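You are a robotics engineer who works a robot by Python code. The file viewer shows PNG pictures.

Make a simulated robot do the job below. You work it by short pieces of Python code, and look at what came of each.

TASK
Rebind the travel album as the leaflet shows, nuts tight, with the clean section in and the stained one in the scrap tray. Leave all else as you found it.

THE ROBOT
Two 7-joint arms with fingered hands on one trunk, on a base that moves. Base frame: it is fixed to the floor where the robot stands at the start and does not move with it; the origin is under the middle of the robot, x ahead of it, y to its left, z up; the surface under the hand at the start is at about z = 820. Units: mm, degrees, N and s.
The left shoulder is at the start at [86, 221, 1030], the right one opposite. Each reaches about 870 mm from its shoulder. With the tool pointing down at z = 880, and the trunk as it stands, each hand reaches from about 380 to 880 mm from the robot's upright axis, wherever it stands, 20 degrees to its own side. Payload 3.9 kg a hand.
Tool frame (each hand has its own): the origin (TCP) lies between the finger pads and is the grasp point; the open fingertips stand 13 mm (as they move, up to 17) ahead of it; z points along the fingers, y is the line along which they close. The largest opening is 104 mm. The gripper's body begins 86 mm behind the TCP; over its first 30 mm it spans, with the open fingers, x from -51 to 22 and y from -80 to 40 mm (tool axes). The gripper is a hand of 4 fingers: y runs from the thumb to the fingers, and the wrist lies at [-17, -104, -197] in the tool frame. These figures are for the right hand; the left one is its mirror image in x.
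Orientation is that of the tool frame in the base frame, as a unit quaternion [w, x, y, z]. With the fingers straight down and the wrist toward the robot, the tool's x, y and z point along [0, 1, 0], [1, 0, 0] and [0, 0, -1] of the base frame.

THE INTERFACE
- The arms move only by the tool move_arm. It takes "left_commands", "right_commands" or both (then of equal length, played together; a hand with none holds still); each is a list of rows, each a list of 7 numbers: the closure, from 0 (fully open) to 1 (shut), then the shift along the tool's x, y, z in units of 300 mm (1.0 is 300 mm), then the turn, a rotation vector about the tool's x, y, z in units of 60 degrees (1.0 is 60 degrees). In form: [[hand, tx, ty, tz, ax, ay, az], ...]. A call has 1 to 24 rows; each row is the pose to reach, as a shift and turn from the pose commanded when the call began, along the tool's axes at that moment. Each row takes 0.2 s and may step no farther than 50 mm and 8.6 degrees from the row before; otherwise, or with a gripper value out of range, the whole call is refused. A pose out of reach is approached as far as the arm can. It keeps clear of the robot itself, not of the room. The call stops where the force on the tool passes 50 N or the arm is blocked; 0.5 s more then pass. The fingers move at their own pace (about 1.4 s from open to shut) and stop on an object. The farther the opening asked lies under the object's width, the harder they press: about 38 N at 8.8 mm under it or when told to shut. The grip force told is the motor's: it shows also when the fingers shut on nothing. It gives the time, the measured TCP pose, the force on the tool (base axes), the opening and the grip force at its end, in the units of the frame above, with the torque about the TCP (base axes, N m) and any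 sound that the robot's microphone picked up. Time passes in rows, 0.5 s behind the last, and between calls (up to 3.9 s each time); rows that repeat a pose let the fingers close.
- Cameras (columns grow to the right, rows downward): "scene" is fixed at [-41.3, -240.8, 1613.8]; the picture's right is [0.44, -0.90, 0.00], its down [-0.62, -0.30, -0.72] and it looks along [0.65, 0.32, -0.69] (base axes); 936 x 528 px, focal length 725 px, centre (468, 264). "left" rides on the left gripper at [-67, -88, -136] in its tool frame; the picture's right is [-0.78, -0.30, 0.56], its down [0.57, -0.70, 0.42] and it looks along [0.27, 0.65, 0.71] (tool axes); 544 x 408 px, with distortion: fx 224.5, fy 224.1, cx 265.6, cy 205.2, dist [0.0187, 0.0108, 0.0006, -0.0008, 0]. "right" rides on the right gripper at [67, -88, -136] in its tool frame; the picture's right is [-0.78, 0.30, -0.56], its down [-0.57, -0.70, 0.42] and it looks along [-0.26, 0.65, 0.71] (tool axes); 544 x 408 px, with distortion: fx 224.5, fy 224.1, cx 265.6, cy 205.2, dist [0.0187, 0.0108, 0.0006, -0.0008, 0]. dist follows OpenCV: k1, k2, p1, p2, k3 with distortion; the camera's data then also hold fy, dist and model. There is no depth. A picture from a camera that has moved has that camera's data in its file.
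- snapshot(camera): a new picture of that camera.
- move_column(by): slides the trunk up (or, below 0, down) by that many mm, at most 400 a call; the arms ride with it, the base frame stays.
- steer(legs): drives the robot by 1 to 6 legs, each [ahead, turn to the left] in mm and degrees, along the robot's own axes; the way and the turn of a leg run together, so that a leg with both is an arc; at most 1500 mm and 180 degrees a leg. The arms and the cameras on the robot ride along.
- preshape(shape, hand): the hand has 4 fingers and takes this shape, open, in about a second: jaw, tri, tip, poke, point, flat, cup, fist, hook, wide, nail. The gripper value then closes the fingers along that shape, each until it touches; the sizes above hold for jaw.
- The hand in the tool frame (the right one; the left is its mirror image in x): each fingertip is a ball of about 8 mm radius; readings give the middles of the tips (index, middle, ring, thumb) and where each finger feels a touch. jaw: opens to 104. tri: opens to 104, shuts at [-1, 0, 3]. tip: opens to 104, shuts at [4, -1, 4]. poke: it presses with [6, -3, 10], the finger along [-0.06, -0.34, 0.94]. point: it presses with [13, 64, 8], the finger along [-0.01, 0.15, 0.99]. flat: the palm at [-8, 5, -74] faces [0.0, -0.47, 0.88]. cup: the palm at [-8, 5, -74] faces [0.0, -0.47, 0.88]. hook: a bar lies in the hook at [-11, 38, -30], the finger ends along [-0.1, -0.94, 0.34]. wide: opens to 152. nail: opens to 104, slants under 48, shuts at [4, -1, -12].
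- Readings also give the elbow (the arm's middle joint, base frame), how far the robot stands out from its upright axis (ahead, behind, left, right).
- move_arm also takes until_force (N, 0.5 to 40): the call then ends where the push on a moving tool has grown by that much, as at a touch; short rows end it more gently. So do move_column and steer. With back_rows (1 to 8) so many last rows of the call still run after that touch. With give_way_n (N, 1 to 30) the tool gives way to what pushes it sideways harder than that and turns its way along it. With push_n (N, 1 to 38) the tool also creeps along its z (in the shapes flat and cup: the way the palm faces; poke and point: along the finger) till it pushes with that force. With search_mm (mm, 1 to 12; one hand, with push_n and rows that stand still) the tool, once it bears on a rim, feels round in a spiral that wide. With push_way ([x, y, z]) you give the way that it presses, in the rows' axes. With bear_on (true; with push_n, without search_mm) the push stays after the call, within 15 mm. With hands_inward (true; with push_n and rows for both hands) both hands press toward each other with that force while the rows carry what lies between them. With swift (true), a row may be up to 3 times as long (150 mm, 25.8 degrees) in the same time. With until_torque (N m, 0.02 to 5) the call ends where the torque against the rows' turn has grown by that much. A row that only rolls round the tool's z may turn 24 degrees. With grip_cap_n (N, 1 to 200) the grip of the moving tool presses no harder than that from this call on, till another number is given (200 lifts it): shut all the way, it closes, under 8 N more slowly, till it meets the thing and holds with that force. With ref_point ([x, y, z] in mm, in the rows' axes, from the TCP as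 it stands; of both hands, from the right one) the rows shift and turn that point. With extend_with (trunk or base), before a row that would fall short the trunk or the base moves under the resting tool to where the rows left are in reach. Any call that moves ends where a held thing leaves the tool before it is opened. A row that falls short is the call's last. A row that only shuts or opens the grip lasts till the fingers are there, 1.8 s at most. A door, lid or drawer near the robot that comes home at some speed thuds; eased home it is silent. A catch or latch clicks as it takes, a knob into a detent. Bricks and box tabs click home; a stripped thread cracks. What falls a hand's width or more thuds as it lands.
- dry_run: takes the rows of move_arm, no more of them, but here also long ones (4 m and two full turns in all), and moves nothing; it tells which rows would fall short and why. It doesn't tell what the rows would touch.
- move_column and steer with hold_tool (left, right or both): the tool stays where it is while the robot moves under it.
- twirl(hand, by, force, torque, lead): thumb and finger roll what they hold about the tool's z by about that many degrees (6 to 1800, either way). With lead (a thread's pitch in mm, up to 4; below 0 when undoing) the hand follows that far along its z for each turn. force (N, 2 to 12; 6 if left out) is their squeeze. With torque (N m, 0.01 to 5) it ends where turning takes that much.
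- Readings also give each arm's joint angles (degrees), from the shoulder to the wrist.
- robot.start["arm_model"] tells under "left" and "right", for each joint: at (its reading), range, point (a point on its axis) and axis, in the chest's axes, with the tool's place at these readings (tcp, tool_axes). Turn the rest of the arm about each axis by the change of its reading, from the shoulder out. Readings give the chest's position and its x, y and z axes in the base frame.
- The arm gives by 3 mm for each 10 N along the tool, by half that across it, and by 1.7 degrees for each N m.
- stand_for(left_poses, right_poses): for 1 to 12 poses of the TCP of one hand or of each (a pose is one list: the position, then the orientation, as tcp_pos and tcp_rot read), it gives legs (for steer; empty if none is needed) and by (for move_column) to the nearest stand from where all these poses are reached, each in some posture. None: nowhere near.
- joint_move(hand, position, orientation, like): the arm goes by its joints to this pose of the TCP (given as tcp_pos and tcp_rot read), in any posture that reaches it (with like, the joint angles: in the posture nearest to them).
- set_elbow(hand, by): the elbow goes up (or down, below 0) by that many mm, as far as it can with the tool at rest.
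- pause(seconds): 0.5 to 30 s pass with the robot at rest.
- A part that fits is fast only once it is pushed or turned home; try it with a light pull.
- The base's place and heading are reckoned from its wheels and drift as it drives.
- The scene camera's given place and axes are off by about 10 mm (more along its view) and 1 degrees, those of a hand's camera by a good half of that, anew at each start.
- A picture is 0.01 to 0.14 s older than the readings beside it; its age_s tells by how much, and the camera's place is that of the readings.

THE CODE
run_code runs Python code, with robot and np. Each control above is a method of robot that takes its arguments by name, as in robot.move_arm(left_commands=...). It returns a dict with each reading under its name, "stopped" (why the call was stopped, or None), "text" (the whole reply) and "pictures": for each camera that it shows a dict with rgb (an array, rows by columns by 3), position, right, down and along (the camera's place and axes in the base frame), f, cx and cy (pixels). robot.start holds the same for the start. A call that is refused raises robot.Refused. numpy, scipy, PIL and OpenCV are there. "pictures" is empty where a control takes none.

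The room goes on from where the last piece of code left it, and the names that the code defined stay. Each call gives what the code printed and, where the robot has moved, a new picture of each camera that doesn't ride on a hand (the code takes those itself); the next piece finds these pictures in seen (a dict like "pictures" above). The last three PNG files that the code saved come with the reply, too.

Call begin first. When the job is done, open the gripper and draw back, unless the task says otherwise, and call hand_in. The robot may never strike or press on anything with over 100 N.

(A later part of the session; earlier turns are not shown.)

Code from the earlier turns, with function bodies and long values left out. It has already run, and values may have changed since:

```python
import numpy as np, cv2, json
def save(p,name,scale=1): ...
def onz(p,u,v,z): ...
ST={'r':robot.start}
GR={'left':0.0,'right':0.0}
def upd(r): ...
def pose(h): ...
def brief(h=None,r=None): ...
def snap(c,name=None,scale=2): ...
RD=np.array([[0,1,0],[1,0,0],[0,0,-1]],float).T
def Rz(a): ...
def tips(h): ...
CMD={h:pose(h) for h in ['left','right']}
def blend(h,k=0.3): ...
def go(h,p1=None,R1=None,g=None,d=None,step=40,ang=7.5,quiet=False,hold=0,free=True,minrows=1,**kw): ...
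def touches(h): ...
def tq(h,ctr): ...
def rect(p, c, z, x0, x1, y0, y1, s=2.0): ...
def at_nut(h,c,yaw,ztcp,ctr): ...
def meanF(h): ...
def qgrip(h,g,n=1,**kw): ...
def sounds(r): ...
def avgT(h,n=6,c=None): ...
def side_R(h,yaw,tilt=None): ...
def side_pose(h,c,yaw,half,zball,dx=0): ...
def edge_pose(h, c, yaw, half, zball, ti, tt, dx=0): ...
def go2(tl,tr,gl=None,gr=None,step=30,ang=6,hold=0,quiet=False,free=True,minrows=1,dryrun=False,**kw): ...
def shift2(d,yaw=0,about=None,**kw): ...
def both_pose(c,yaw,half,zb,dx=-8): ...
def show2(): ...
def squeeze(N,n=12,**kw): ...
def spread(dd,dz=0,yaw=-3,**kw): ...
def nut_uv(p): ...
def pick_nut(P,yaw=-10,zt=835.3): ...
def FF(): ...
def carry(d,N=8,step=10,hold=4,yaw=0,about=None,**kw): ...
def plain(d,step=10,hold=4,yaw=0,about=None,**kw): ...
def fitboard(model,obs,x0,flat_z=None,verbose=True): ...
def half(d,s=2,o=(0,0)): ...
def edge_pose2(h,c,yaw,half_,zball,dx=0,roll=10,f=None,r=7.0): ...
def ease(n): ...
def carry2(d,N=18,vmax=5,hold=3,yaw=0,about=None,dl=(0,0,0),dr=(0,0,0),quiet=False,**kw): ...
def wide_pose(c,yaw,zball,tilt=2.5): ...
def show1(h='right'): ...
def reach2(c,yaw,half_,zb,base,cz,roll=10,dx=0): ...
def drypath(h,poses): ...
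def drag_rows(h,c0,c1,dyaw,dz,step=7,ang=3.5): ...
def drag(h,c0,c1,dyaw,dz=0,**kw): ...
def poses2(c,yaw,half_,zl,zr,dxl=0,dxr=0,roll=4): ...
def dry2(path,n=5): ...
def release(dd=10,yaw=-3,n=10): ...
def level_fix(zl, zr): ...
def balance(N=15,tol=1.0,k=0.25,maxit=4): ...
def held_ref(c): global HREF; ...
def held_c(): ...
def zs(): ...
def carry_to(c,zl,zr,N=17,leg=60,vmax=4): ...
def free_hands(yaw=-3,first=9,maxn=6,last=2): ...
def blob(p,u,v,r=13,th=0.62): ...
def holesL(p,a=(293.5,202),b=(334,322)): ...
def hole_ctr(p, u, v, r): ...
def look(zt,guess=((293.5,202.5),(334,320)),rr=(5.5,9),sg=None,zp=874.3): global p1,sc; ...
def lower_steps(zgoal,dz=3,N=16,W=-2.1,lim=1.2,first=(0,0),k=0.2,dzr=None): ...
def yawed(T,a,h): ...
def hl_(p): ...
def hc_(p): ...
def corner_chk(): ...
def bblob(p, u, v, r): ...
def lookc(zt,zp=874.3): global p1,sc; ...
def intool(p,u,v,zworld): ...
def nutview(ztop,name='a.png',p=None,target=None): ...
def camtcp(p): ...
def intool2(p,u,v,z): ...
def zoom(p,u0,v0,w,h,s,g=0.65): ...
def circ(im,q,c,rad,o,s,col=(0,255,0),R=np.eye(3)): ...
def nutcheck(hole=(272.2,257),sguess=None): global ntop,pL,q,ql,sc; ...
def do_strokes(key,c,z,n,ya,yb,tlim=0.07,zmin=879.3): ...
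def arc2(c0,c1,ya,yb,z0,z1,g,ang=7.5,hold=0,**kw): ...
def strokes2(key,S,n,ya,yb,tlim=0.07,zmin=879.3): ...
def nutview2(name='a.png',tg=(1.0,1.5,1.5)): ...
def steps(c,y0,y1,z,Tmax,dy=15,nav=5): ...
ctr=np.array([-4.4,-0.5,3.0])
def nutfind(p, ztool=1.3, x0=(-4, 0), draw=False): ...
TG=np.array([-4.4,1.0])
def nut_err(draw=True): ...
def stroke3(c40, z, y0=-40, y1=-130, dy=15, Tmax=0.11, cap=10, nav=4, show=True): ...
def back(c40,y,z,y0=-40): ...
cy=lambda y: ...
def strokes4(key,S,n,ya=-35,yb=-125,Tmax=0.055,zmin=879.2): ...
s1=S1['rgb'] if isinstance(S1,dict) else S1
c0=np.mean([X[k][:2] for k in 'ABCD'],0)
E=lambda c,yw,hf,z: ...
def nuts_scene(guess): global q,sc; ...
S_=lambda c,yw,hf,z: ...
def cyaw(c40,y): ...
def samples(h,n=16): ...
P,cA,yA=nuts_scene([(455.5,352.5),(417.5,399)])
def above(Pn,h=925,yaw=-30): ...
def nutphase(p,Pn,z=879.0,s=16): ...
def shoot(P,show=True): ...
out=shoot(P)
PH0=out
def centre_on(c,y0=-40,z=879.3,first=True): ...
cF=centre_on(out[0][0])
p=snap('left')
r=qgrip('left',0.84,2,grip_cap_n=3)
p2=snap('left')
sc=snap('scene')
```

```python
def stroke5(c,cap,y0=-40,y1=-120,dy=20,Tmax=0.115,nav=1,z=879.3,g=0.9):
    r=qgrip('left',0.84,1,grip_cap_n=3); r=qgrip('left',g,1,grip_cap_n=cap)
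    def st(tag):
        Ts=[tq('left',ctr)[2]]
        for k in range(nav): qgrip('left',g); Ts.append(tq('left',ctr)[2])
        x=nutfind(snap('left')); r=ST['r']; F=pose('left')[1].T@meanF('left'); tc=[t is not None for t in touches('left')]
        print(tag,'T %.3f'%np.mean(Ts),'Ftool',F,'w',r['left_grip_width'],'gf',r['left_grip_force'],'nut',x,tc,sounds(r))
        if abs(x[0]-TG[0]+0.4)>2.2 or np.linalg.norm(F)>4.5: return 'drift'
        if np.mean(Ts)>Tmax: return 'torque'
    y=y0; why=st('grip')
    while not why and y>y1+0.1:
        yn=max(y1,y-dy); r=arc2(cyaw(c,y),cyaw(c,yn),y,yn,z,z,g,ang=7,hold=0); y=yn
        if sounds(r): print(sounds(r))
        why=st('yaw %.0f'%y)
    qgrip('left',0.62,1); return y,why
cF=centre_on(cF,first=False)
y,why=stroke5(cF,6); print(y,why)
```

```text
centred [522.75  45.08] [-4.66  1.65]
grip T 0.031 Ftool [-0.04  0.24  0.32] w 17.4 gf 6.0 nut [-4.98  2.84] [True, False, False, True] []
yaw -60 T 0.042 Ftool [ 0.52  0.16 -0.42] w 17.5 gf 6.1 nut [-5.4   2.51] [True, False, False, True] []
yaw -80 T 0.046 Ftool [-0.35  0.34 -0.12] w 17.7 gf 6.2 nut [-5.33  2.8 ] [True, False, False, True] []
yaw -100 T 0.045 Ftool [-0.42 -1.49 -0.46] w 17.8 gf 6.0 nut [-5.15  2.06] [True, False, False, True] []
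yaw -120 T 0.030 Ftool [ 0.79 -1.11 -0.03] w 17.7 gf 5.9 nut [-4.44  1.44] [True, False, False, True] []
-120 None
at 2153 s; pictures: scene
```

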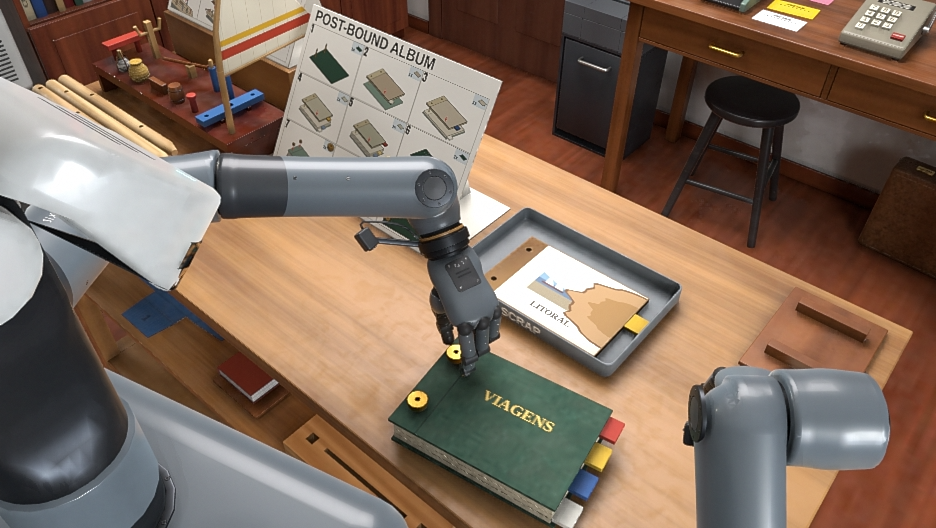

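```python
go('left',d=[0,0,40],quiet=True,free=False,step=10)
out=shoot(np.array([[*o[0],879] for o in PH0])-[0.5,1,0])
```

```text
centre [523.12  44.31] r 12.84 phase 12.1 amp 0.17
centre [432.79  51.96] r 12.82 phase 28.1 amp 0.17
yaw -4.8 rel phases [np.float64(17.0), np.float64(2.9)]
at 2159 s; pictures: scene, a.png
```

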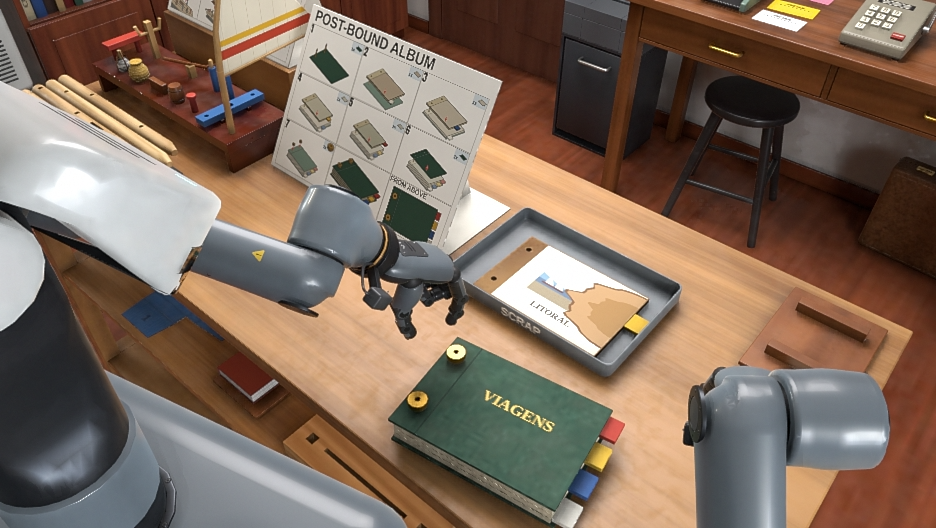

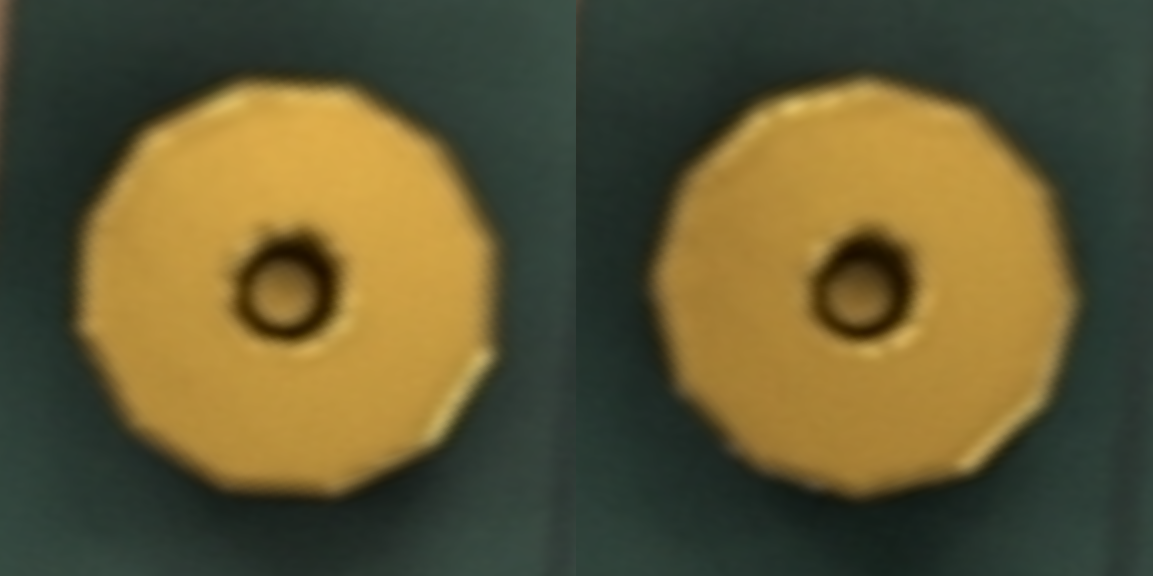

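```python
def phase_obl(p,z=879.0,s=14):
    # turn of the nut (base frame, mod 30) from the rim on the side away from the camera
    t,R=camtcp(p); x=nutfind(p); c=(t+R@np.array([x[0],x[1],0]))[:2]
    im=rect(p,'left',z,c[0]-18,c[0]+18,c[1]-18,c[1]+18,s).astype(np.float32)
    g=cv2.GaussianBlur(im[...,0]-im[...,2],(0,0),3)
    v=c-np.array(p['position'])[:2]; a0=np.arctan2(v[1],v[0]); an=a0+np.radians(np.arange(-88,88,2.0)); rs=np.arange(9.5,16,0.05)
    xs=(18-rs[None]*np.sin(an)[:,None])*s; ys=(18-rs[None]*np.cos(an)[:,None])*s
    pr=cv2.remap(g,xs.astype(np.float32),ys.astype(np.float32),cv2.INTER_LINEAR)
    d=np.clip(-np.gradient(pr,axis=1),0,None)**3; r=(d*rs).sum(1)/d.sum(1)
    A=np.stack([an*0+1,np.cos(an),np.sin(an),np.cos(2*an),np.sin(2*an),np.cos(12*an),np.sin(12*an)],1); w=np.ones(len(an))
    for k in range(4):
        co=np.linalg.lstsq(A*w[:,None],r*w,rcond=None)[0]; e=r-A@co; w=1/np.sqrt(1+(e/0.12)**2)
    return round(float(np.degrees(np.arctan2(co[6],co[5]))/12%30),1),round(float(np.hypot(co[5],co[6])),2)
cF=centre_on(cF)
print('open',phase_obl(snap('left')))
arc2(cyaw(cF,-40),cyaw(cF,-60),-40,-60,879.3,879.3,0.62,hold=2); print('open -60',phase_obl(snap('left')))
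arc2(cyaw(cF,-60),cyaw(cF,-80),-60,-80,879.3,879.3,0.62,hold=2); print('open -80',phase_obl(snap('left')))
arc2(cyaw(cF,-80),cyaw(cF,-60),-80,-60,879.3,879.3,0.62,hold=2)
y,why=stroke5(cF,10,y0=-60,y1=-80,dy=10,g=1.0); print(y,why)
qgrip('left',0.62,2); print('after',phase_obl(snap('left')),nutfind(snap('left')))
```

```text
centred [522.57  44.23] [-4.38  1.56]
open (12.8, 0.08)
open -60 (11.3, 0.12)
open -80 (11.6, 0.13)
grip T -0.027 Ftool [-0.72  0.73  0.14] w 20.1 gf 9.7 nut [-4.96  1.67] [True, False, False, True] []
yaw -70 T 0.039 Ftool [ 0.    0.64 -0.68] w 19.6 gf 9.7 nut [-5.46  1.79] [True, False, False, True] []
yaw -80 T 0.048 Ftool [ 0.25  0.22 -0.67] w 19.5 gf 10.5 nut [-5.38  1.98] [True, False, False, True] []
-80 None
after (27.5, 0.12) [-4.49  0.87]
at 2173 s; pictures: scene
```

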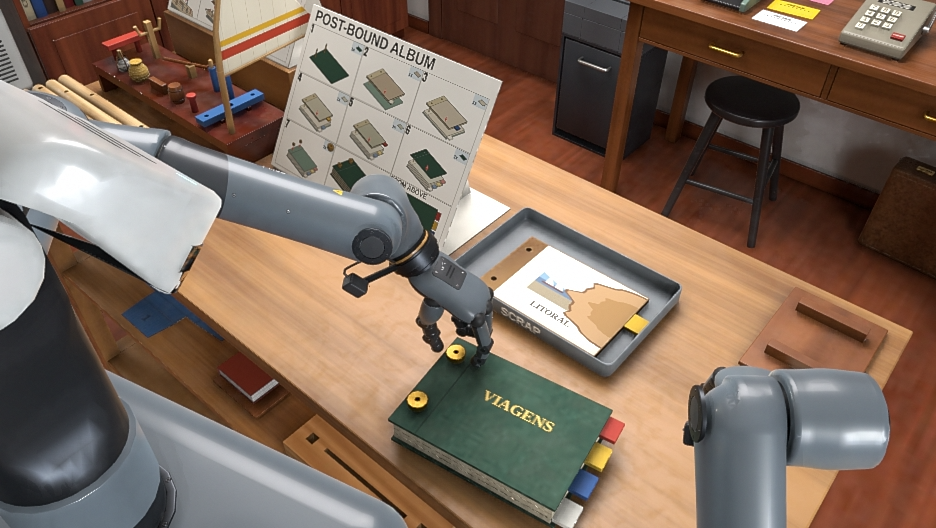

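```python
def short_strokes(c,n,y,Tstop=0.115,cap=10,dy=26,ya=-55,yb=-110,z=879.3,nav=3):
    tot=0
    for i in range(n):
        if y-dy<yb-0.1:
            arc2(cyaw(c,y),cyaw(c,ya),y,ya,z,z,0.62,ang=8.3,hold=2); y=ya
        e,x,_=nut_err()
        if np.linalg.norm(e)>1.0:
            c=c+0.8*e; go('left',*at_nut('left',cyaw(c,y),y,z,ctr),quiet=True,free=False,hold=2)
        p0=phase_obl(snap('left'))
        y2,why=stroke5(c,cap,y0=y,y1=y-dy,dy=dy,g=1.0,Tmax=Tstop,nav=nav,z=z)
        qgrip('left',0.62,1); p1=phase_obl(snap('left')); d=(p0[0]-p1[0]+2)%30-2; tot+=d
        print('  == hand %.0f nut %.1f total %.0f'%(y-y2,d,tot),p0,p1,why); y=y2
        if why: break
    return c,y,why
cF,y,why=short_strokes(cF,5,-80)
```

```text
grip T 0.017 Ftool [-0.83  0.33 -0.05] w 18.5 gf 9.4 nut [-5.09  1.8 ] [True, False, False, True] []
yaw -106 T 0.055 Ftool [ 0.08 -0.79 -1.01] w 18.2 gf 10.2 nut [-5.05  1.18] [True, False, False, True] []
  == hand 26 nut 21.5 total 22 (28.4, 0.13) (6.9, 0.13) None
grip T 0.006 Ftool [-1.51  0.17  0.39] w 17.6 gf 10.0 nut [-4.42  2.11] [True, False, False, True] []
yaw -81 T 0.085 Ftool [ 0.83 -0.63 -0.54] w 18.1 gf 10.0 nut [-4.8   2.02] [True, False, False, True] []
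  == hand 26 nut 20.7 total 42 (9.8, 0.08) (19.1, 0.09) None
grip T 0.011 Ftool [-0.74 -0.61 -0.51] w 19.1 gf 10.2 nut [-4.26  2.15] [True, False, False, True] []
yaw -107 T 0.106 Ftool [-1.06 -0.76 -0.19] w 19.9 gf 9.8 nut [-4.32  1.43] [True, False, False, True] []
  == hand 26 nut 19.1 total 61 (19.3, 0.12) (0.2, 0.13) None
grip T 0.037 Ftool [-0.45  0.31  0.1 ] w 20.9 gf 9.7 nut [-4.56  2.18] [True, False, False, True] []
yaw -81 T 0.120 Ftool [ 0.38 -1.   -0.42] w 20.4 gf 9.9 nut [-4.96  2.37] [True, False, False, True] []
  == hand 26 nut 19.6 total 81 (2.0, 0.13) (12.4, 0.12) torque
at 2205 s; pictures: scene
```

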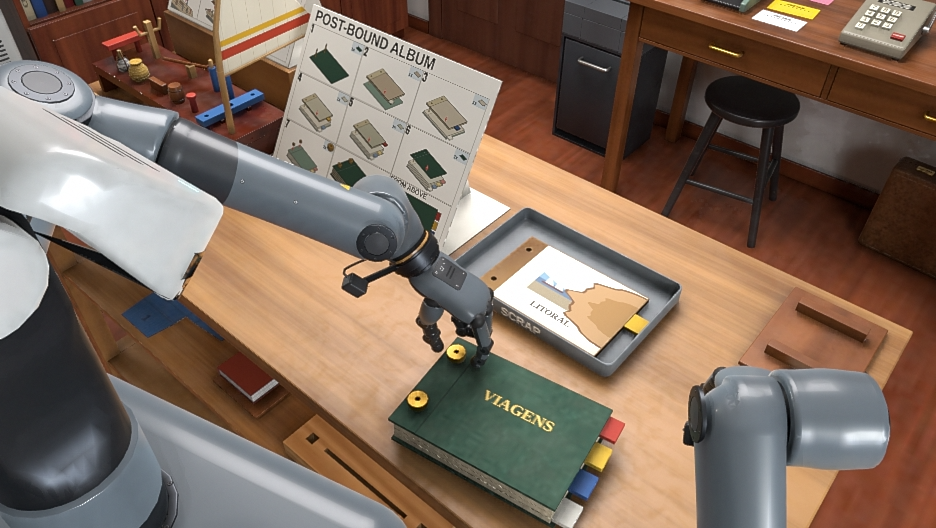

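```python
cF,y,why=short_strokes(cF,1,y,Tstop=0.135,cap=11,dy=24,nav=6)
T,F=avgT('left',8); print('zero',T)
go('left',d=[0,0,40],quiet=True,free=False,step=10)
go('left',*at_nut('left',cF,-55,922,ctr),quiet=True,free=False)
r=upd(robot.set_elbow(hand='left',by=-120)); blend('left',0.3); brief('left')
SLOPE=np.array([-1.8,-0.1])
cN=centre_on(out[1][0]+[0,0.5],y0=-55); cN=cN-SLOPE*15/90
cN,y,why=short_strokes(cN,1,-55,Tstop=0.125,cap=11,dy=22,nav=6)
```

```text
grip T 0.066 Ftool [-0.78 -0.04 -0.36] w 20.8 gf 10.4 nut [-4.23  2.15] [True, False, False, True] []
yaw -105 T 0.151 Ftool [ 1.43 -1.56  0.09] w 20.2 gf 10.8 nut [-4.48  1.33] [True, False, False, True] []
  == hand 24 nut 17.9 total 18 (13.3, 0.14) (25.4, 0.13) torque
zero [ 0.01 -0.01 -0.01]
left pos [528.8, 45.3, 922.6] rot [0.003, 0.954, 0.3, -0.001] F [-0.6, -0.4, 0.1] T [-0.01, 0.0, -0.01] w 39.4 gf 0.1 J [59.7, 63.1, -70.1, 121.2, 64.2, -46.3, 21.0]
centred [433.77  51.94] [-4.23  1.01]
grip T 0.036 Ftool [-0.46 -0.9  -0.31] w 19.9 gf 11.1 nut [-4.5  2.8] [True, False, False, True] []
yaw -77 T 0.043 Ftool [-0.33  0.18 -0.47] w 19.6 gf 10.9 nut [-4.73  2.72] [True, False, False, True] []
  == hand 22 nut 19.7 total 20 (26.7, 0.16) (7.0, 0.12) None
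at 2235 s; pictures: scene
```

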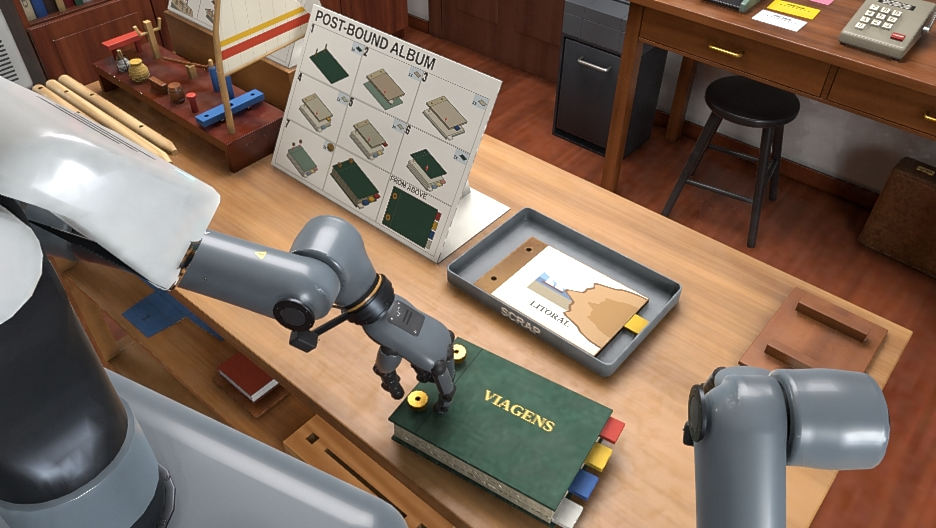

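```python
import inspect
print(cN,y,SLOPE)
cN,y,why=short_strokes(cN,5,y,Tstop=0.125,cap=11,dy=26,nav=4)
print(cN,y,why)
```

```text
[434.07  51.96] -77 [-1.8 -0.1]
grip T 0.033 Ftool [-0.06  0.28 -0.02] w 20.6 gf 11.3 nut [-4.61  2.42] [True, False, False, True] []
yaw -103 T 0.074 Ftool [ 0.91 -0.94 -0.75] w 20.6 gf 11.1 nut [-4.56  1.89] [True, False, False, True] []
  == hand 26 nut 24.1 total 24 (8.5, 0.11) (14.4, 0.1) None
grip T 0.052 Ftool [-0.47 -0.01  0.26] w 19.2 gf 10.7 nut [-5.02  1.93] [True, False, False, True] []
yaw -81 T 0.108 Ftool [-0.75  0.01  0.04] w 18.6 gf 11.2 nut [-5.27  2.17] [True, False, False, True] []
  == hand 26 nut 22.4 total 46 (17.8, 0.09) (25.4, 0.13) None
grip T 0.069 Ftool [-0.36  0.75  0.28] w 16.4 gf 11.0 nut [-5.43  2.26] [True, False, False, True] []
yaw -107 T 0.144 Ftool [ 0.1  -1.19 -0.06] w 15.5 gf 11.0 nut [-4.84  2.04] [True, False, False, True] []
  == hand 26 nut 20.6 total 67 (25.5, 0.09) (4.9, 0.1) torque
[435.12  51.62] -107 torque
at 2260 s; pictures: scene
```

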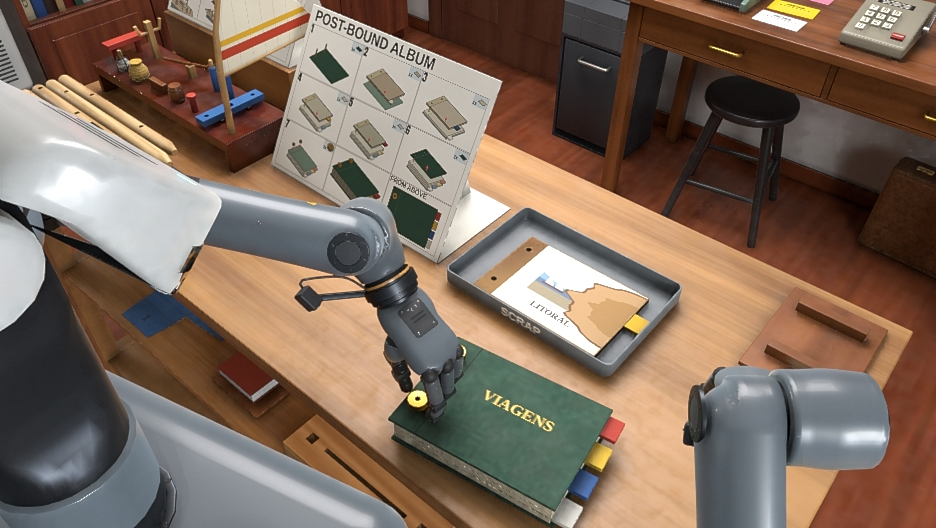

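```python
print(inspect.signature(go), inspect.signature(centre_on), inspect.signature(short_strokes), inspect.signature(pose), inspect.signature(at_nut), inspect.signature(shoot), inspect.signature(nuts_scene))
p,R=pose('left'); print(p, GR, cF)
go('left',p+np.array([0,0,40.]),R,g=0.62)
SLOPE=np.array([-1.5,-1.1])
cF=centre_on(cF,y0=-55)
print(cF)
```

```text
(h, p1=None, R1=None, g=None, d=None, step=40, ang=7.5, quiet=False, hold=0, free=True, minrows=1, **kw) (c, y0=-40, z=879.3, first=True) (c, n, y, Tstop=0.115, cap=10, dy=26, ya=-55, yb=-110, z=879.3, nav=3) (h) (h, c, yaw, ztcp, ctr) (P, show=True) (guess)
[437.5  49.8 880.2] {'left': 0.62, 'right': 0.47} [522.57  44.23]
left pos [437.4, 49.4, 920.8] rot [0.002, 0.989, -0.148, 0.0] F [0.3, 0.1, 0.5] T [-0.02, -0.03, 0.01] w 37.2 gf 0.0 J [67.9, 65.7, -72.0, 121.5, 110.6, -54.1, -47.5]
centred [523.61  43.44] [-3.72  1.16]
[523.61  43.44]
at 2266 s; pictures: scene
```

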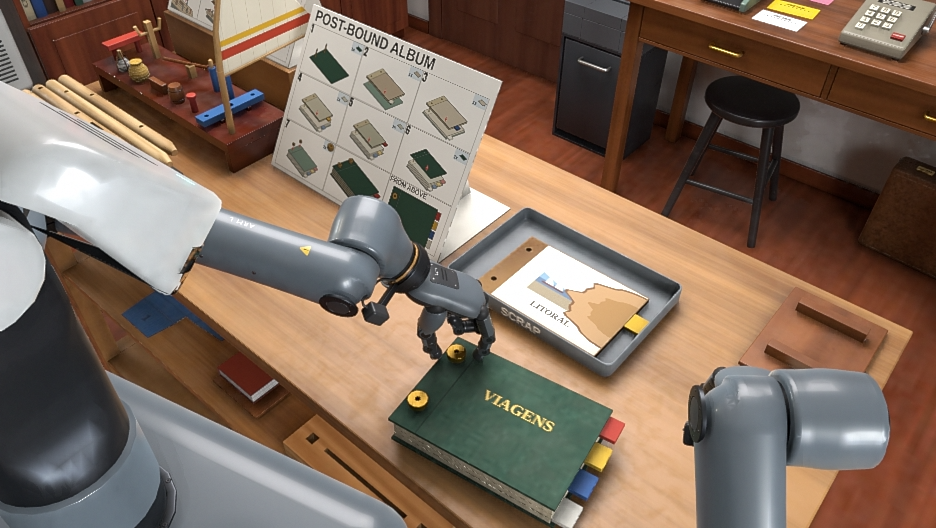

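```python
cF,y,why=short_strokes(cF,1,-55,Tstop=0.125,cap=11,dy=16,nav=4)
print(cF,y,why)
```

```text
grip T 0.058 Ftool [-0.69  0.36 -0.14] w 18.5 gf 11.2 nut [-4.23  3.22] [True, False, False, True] []
yaw -71 T 0.152 Ftool [ 0.15 -0.62  0.22] w 17.0 gf 11.3 nut [-4.62  2.89] [True, False, False, True] []
  == hand 16 nut 5.6 total 6 (23.7, 0.08) (18.1, 0.06) torque
[523.61  43.44] -71 torque
at 2274 s; pictures: scene
```

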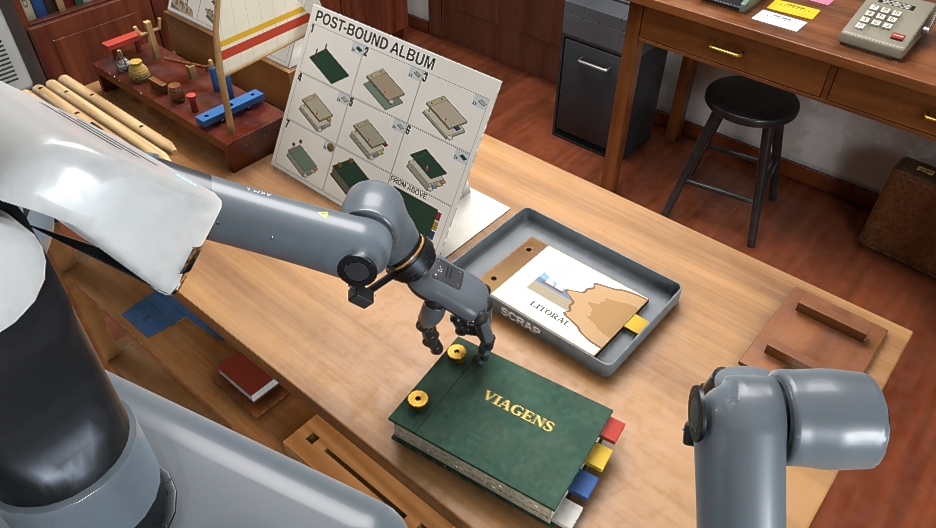

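```python
p,R=pose('left')
go('left',p+np.array([0,0,40.]),R,g=0.62,quiet=True)
SLOPE=np.array([-1.8,-0.1])
cN=centre_on(cN,y0=-55)
cN,y,why=short_strokes(cN,1,-55,Tstop=0.125,cap=11,dy=14,nav=4)
print(cN,y,why)
```

```text
centred [435.12  51.62] [-4.51  0.37]
grip T 0.054 Ftool [-0.69 -0.52 -0.14] w 20.2 gf 11.0 nut [-5.02  1.26] [True, False, False, True] []
yaw -69 T 0.138 Ftool [-0.51  0.04  0.17] w 20.2 gf 11.2 nut [-5.7   1.01] [True, False, False, True] []
  == hand 14 nut 5.4 total 5 (4.4, 0.06) (29.0, 0.11) torque
[435.12  51.62] -69 torque
at 2285 s; pictures: scene
```

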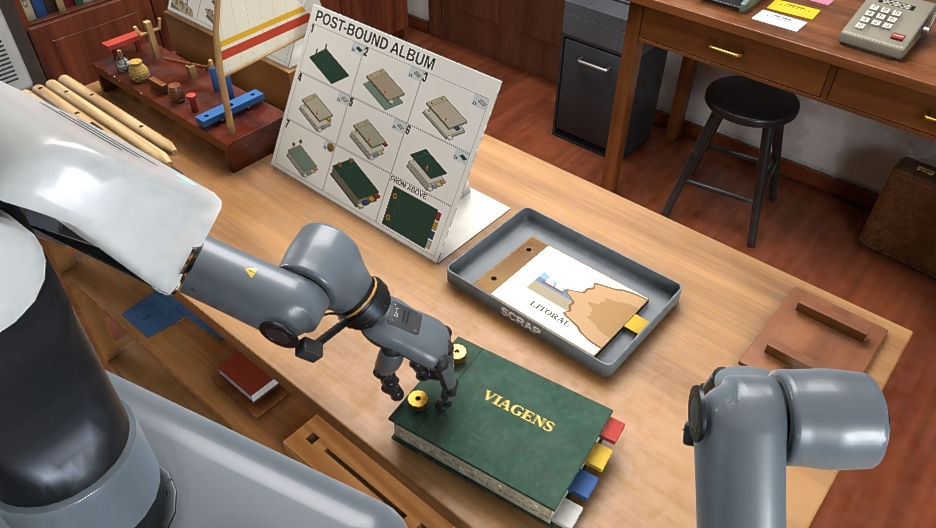

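```python
p,R=pose('left')
go('left',p+np.array([0,0,60.]),R,g=0.62)
from PIL import Image
def sv(cam,name):
    r=robot.snapshot(camera=cam); pic=r['pictures'][cam]
    Image.fromarray(np.asarray(pic['rgb']).astype(np.uint8)).resize((pic['rgb'].shape[1]*2,pic['rgb'].shape[0]*2),Image.LANCZOS).save(name); return pic
pl=sv('left','/tmp/l.png'); pr=sv('right','/tmp/r.png')
print(nuts_scene([(456,352),(417.5,399.5)]))
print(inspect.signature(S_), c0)
```

```text
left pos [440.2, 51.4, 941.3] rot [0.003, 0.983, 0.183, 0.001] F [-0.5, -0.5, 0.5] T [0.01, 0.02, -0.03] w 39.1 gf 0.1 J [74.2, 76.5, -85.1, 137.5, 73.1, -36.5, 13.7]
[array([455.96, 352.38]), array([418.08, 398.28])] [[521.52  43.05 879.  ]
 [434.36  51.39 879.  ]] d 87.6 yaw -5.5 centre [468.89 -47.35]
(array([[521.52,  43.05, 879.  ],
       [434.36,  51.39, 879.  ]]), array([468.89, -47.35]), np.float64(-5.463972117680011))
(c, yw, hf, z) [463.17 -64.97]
at 2286 s; pictures: scene, l.png, r.png
```

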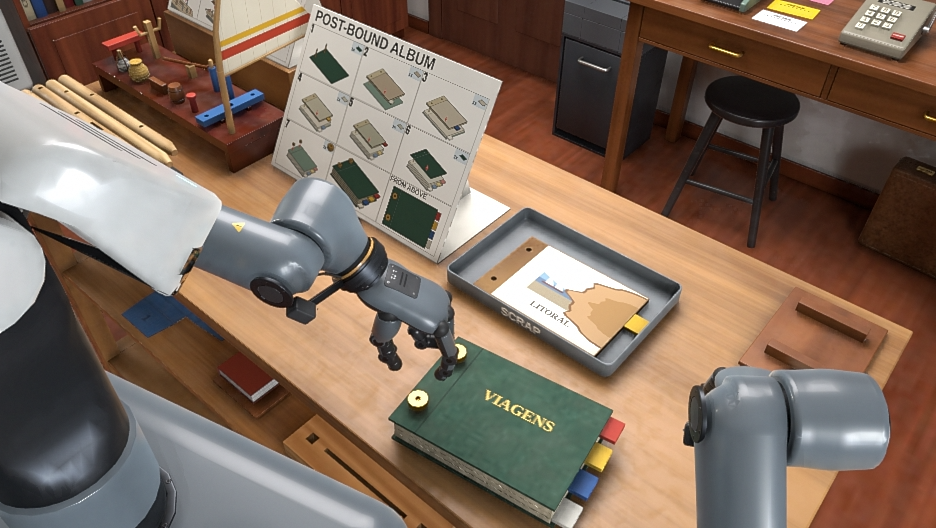

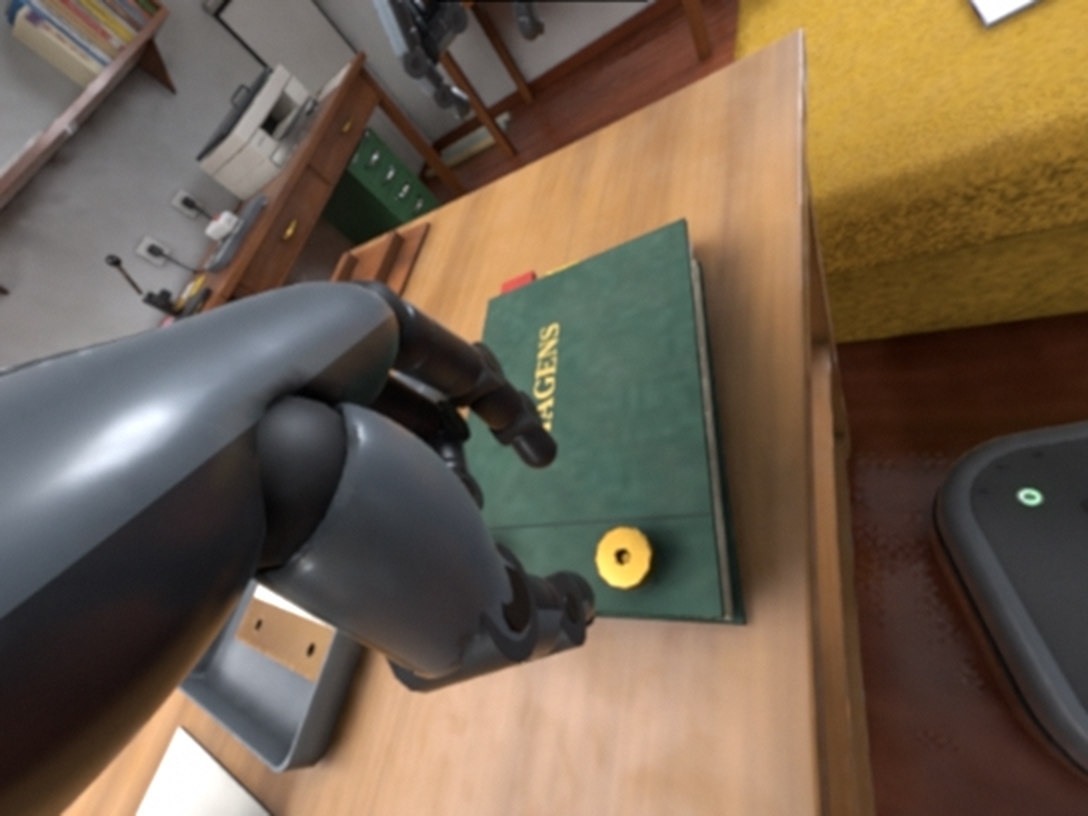

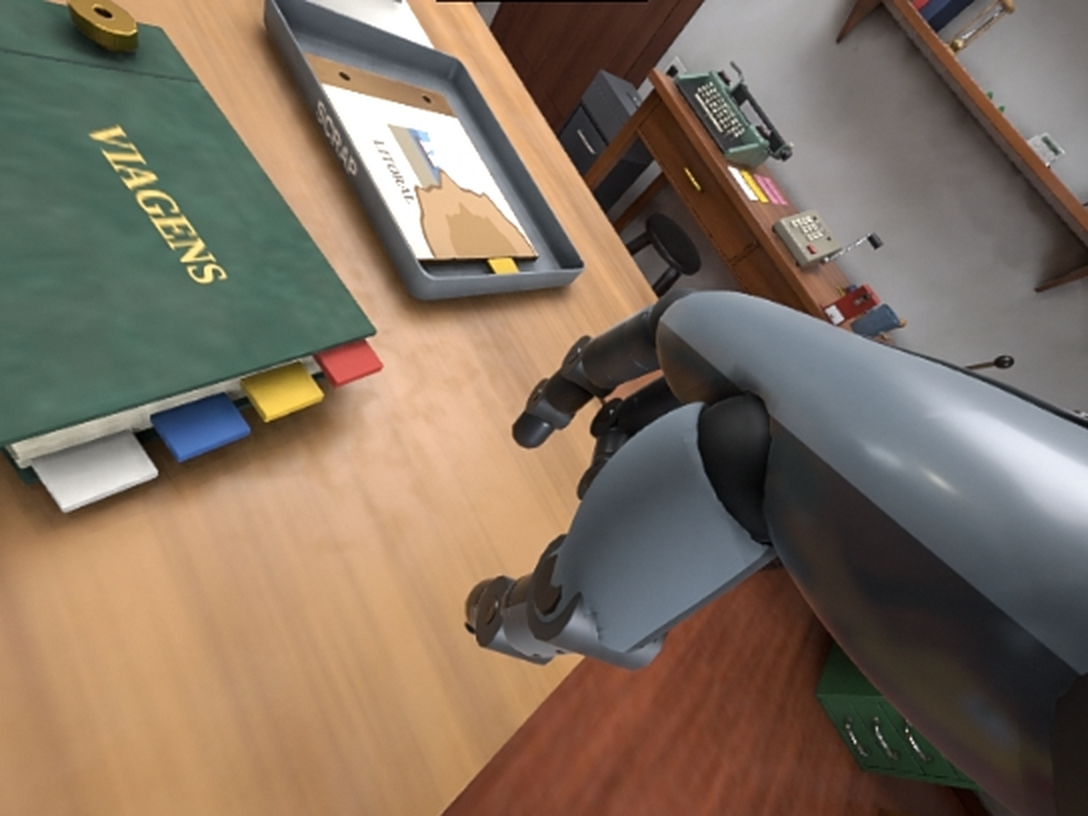

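```python
st=robot.start
print({k:(v if k not in('pictures','text','arm_model') else '...') for k,v in st.items()})
sc=seen['scene']
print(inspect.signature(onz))
for uv in [(272,165),(440,262),(510,205)]:
    try: print(uv,onz(sc,uv[0],uv[1],820))
    except Exception as e: print(e)
print(pose('left'),pose('right'))
```

```text
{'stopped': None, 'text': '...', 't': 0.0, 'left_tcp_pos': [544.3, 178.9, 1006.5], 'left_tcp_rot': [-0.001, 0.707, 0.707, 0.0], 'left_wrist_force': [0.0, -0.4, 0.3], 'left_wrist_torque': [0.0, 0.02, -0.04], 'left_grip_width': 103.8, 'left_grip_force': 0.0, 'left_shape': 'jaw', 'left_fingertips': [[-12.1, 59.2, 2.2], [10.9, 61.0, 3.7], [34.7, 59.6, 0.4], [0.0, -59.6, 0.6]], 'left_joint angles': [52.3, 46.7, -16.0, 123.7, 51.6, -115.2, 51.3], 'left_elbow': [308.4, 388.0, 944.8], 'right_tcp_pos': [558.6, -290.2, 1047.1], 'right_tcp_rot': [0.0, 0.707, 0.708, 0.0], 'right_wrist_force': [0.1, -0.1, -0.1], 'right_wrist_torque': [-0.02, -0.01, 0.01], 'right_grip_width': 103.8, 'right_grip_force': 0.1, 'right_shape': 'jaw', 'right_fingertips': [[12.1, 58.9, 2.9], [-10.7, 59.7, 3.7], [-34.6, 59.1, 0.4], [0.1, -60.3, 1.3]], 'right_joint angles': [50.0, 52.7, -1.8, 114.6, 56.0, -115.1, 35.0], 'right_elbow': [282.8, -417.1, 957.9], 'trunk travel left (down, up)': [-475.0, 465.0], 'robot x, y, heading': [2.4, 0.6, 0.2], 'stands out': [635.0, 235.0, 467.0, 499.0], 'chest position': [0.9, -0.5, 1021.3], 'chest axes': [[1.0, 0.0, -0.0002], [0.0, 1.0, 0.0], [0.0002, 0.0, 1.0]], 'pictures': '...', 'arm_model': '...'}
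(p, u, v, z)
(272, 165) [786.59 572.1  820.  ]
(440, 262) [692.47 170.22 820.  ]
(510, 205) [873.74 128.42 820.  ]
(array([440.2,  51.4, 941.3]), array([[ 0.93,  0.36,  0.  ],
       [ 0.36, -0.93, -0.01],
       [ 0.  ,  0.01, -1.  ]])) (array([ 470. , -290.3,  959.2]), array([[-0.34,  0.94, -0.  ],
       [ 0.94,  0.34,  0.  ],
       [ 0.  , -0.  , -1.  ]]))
at 2286 s; pictures: none, as the robot has not moved
```

```python
p,R=pose('left')
go('left',p+np.array([0,0,80.]),R,g=0.62)
go('left',np.array([460,200,1040.]),R,g=0.0,hold=4)
p,R=pose('right')
go('right',np.array([490,-340,1040.]),R,g=0.0,hold=4)
r=robot.pause(seconds=3); print(r['text'])
```

```text
left pos [439.7, 51.6, 1021.6] rot [0.001, 0.983, 0.183, 0.002] F [0.3, 0.4, 0.0] T [0.01, -0.02, 0.01] w 39.1 gf 0.0 J [84.3, 81.5, -78.6, 139.4, 92.1, -42.4, 8.8]
left pos [460.9, 200.2, 1039.6] rot [0.005, 0.983, 0.183, 0.002] F [-0.3, -0.3, -0.6] T [0.03, 0.0, 0.02] w 98.8 gf 0.0 J [78.2, 102.2, -71.5, 132.2, 122.9, -48.8, -29.4]
  > left_mean force: [-0.13, 0.33, -0.03]
  > right_mean force: [0.02, 0.02, 0.15]
right pos [490.0, -341.2, 1040.0] rot [-0.001, 0.574, 0.819, 0.0] F [-0.7, 0.1, 0.8] T [0.01, 0.0, 0.02] w 99.3 gf 0.0 J [10.1, 42.3, 17.1, 130.2, 57.0, -101.0, 4.9]
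  > left_mean force: [-0.16, 0.15, 0.2]
  > right_mean force: [-0.11, -0.07, -0.13]
t: 2293.2
left_tcp_pos: [460.7, 199.9, 1039.7]
left_tcp_rot: [0.005, 0.983, 0.183, 0.002]
left_wrist_force: [0.1, 0.2, -0.3]
left_mean force: [0.03, 0.13, 0.04]
left_wrist_torque: [0.01, 0.0, -0.03]
left_grip_width: 98.8
left_grip_force: 0.1
left_shape: tip
left_fingertips: [[-12.6, 57.7, 3.1], [11.1, -4.2, -46.2], [30.5, -7.5, -54.4], [-0.2, -60.1, 1.2]]
left_joint angles: [78.1, 102.2, -71.6, 132.3, 122.7, -48.6, -29.4]
left_elbow: [145.3, 492.2, 1285.5]
right_tcp_pos: [490.1, -340.9, 1040.0]
right_tcp_rot: [-0.001, 0.574, 0.819, 0.0]
right_wrist_force: [0.2, 0.4, -0.2]
right_mean force: [0.01, -0.03, 0.06]
right_wrist_torque: [0.0, -0.02, -0.02]
right_grip_width: 99.3
right_grip_force: 0.2
right_shape: tip
right_fingertips: [[11.7, 57.9, 2.5], [-11.2, -3.0, -45.7], [-30.0, -6.1, -54.5], [0.0, -59.5, 1.8]]
right_joint angles: [10.1, 42.3, 17.1, 130.2, 57.0, -100.9, 4.9]
right_elbow: [149.0, -419.8, 993.1]
trunk travel left (down, up): [-643.0, 297.0]
robot x, y, heading: [2.4, 0.6, 0.2]
stands out: [552.0, 235.0, 568.0, 498.0]
chest position: [-0.9, 0.0, 1189.7]
chest axes: [[1.0, 0.0, -0.0001], [0.0, 1.0, 0.0], [0.0001, 0.0, 1.0]]
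at 2293 s; pictures: scene
```

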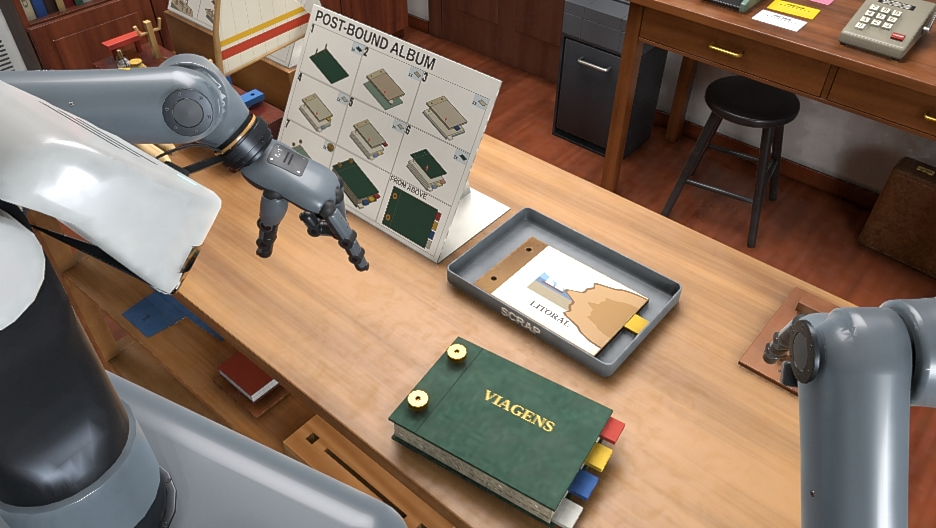

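```python
for i in range(4):
    robot.pause(seconds=3)
    nuts_scene([(456,352),(417.5,399.5)])
now=robot.snapshot(camera='scene')['pictures']['scene']['rgb']
a=np.asarray(s1).astype(np.uint8); b=np.asarray(now).astype(np.uint8)
Image.fromarray(np.vstack([a,b])).save('/tmp/cmp.png')
box=(370,320,650,528)
A=Image.fromarray(a).crop(box).resize((840,624),Image.LANCZOS); B=Image.fromarray(b).crop(box).resize((840,624),Image.LANCZOS)
Image.fromarray(np.hstack([np.asarray(A),np.asarray(B)])).save('/tmp/cmp2.png')
Image.fromarray(a).crop((260,0,520,270)).resize((1040,1080),Image.LANCZOS).save('/tmp/leaf.png')
```

```text
[array([456.92, 351.16]), array([418.08, 398.26])] [[523.95  42.87 879.  ]
 [434.38  51.4  879.  ]] d 90.0 yaw -5.4 centre [470.16 -47.43]
[array([456.92, 351.17]), array([418.07, 398.26])] [[523.94  42.86 879.  ]
 [434.38  51.42 879.  ]] d 90.0 yaw -5.5 centre [470.13 -47.43]
[array([456.93, 351.16]), array([418.07, 398.25])] [[523.96  42.86 879.  ]
 [434.39  51.42 879.  ]] d 90.0 yaw -5.5 centre [470.13 -47.43]
[array([456.93, 351.17]), array([418.07, 398.26])] [[523.94  42.85 879.  ]
 [434.38  51.42 879.  ]] d 90.0 yaw -5.5 centre [470.12 -47.43]
at 2305 s; pictures: scene, cmp.png, cmp2.png, leaf.png
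```

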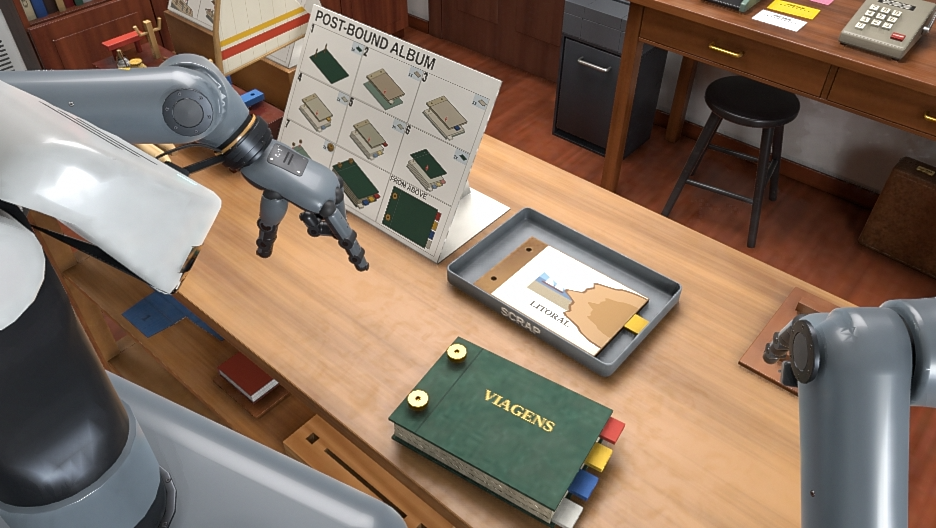

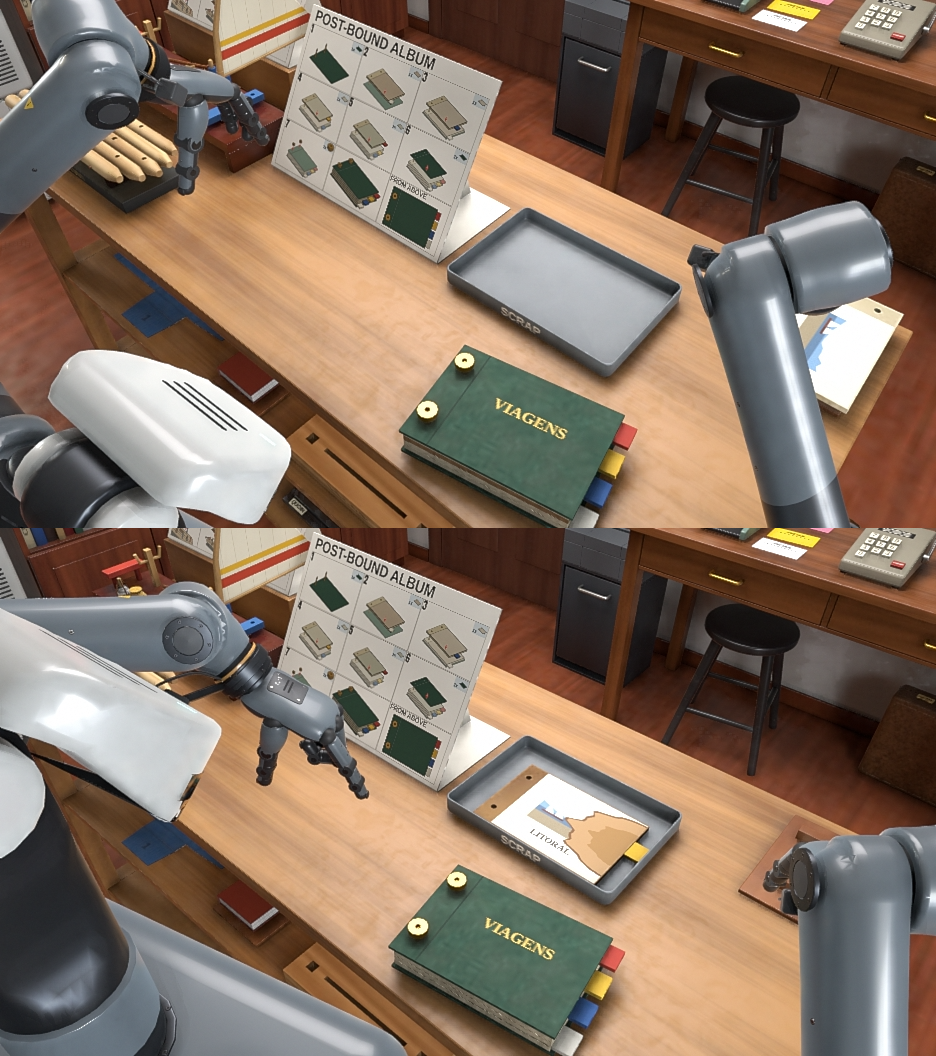

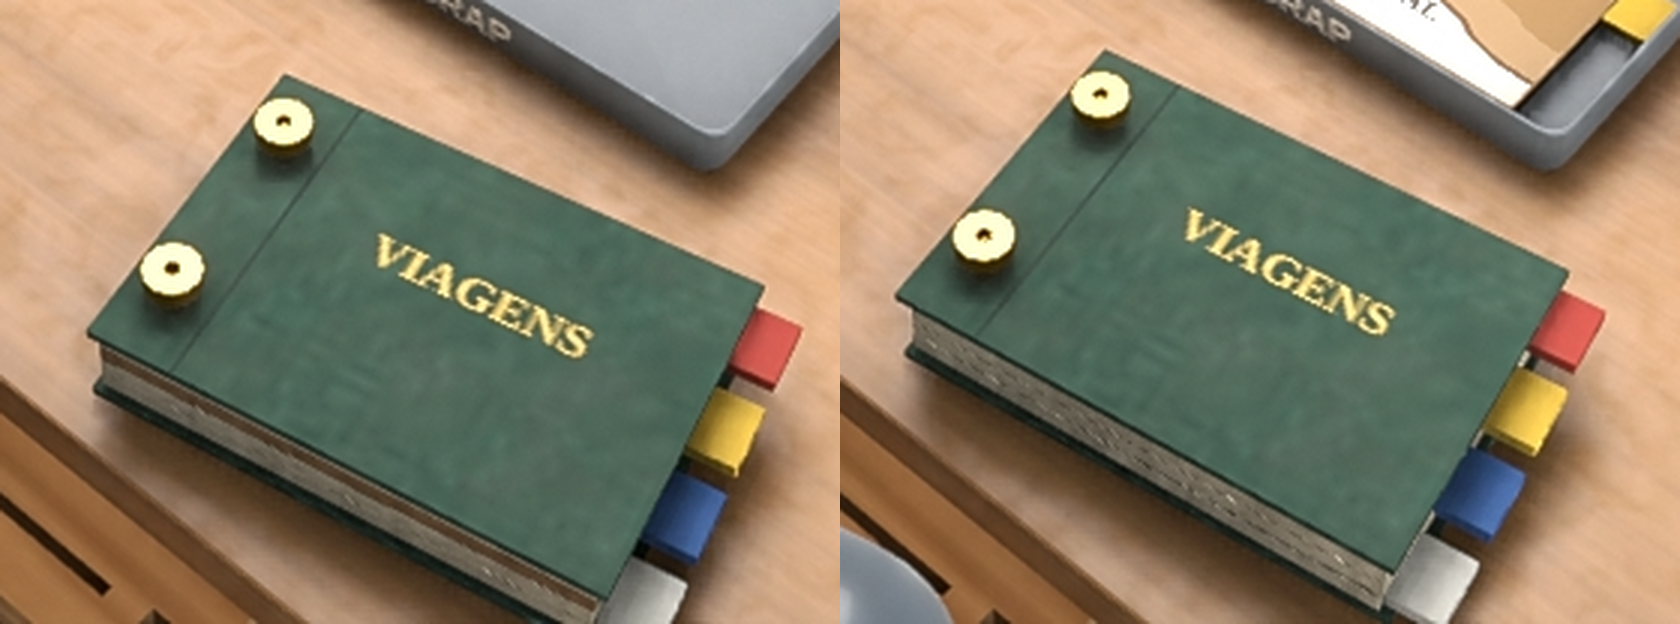

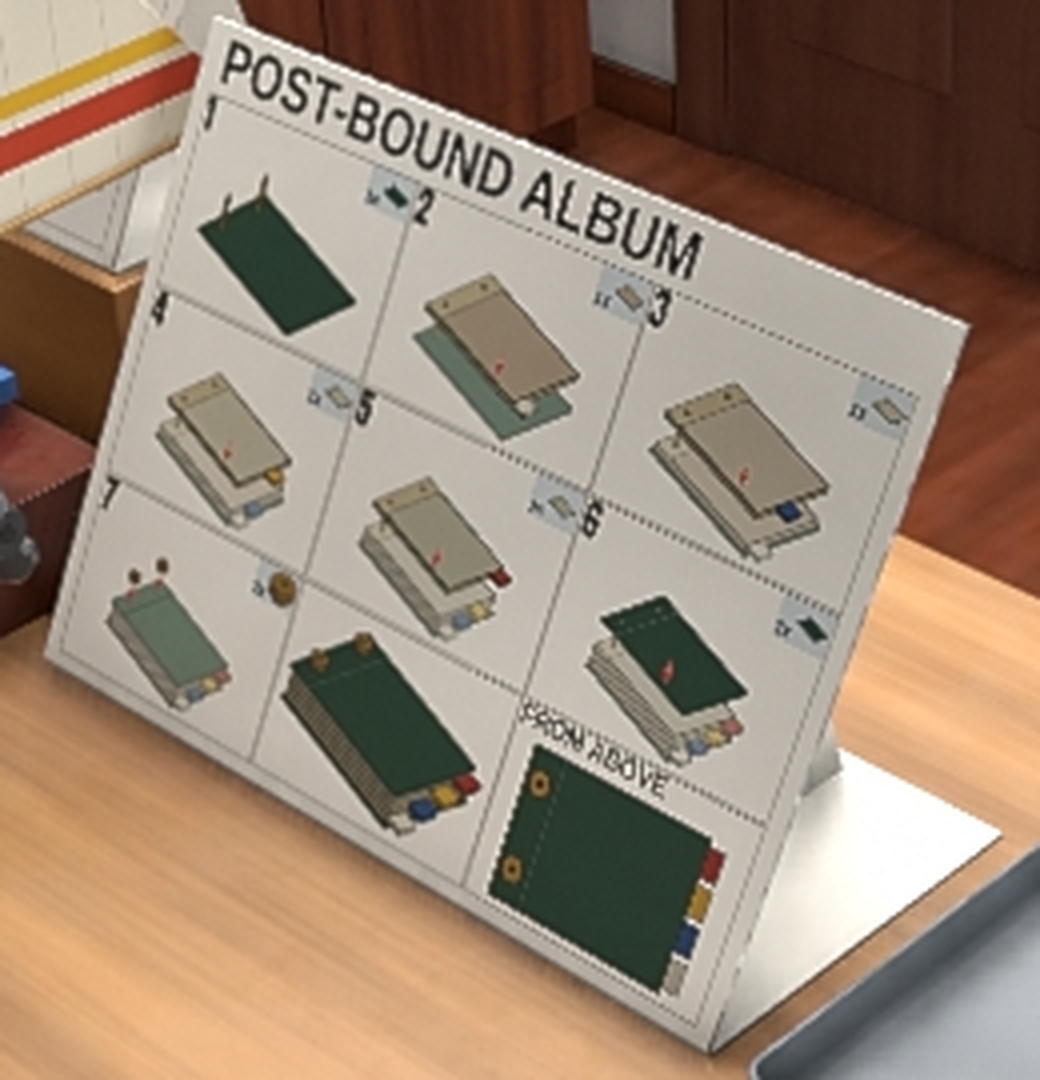

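Request:
hand_in()

```text
Handed in.
```

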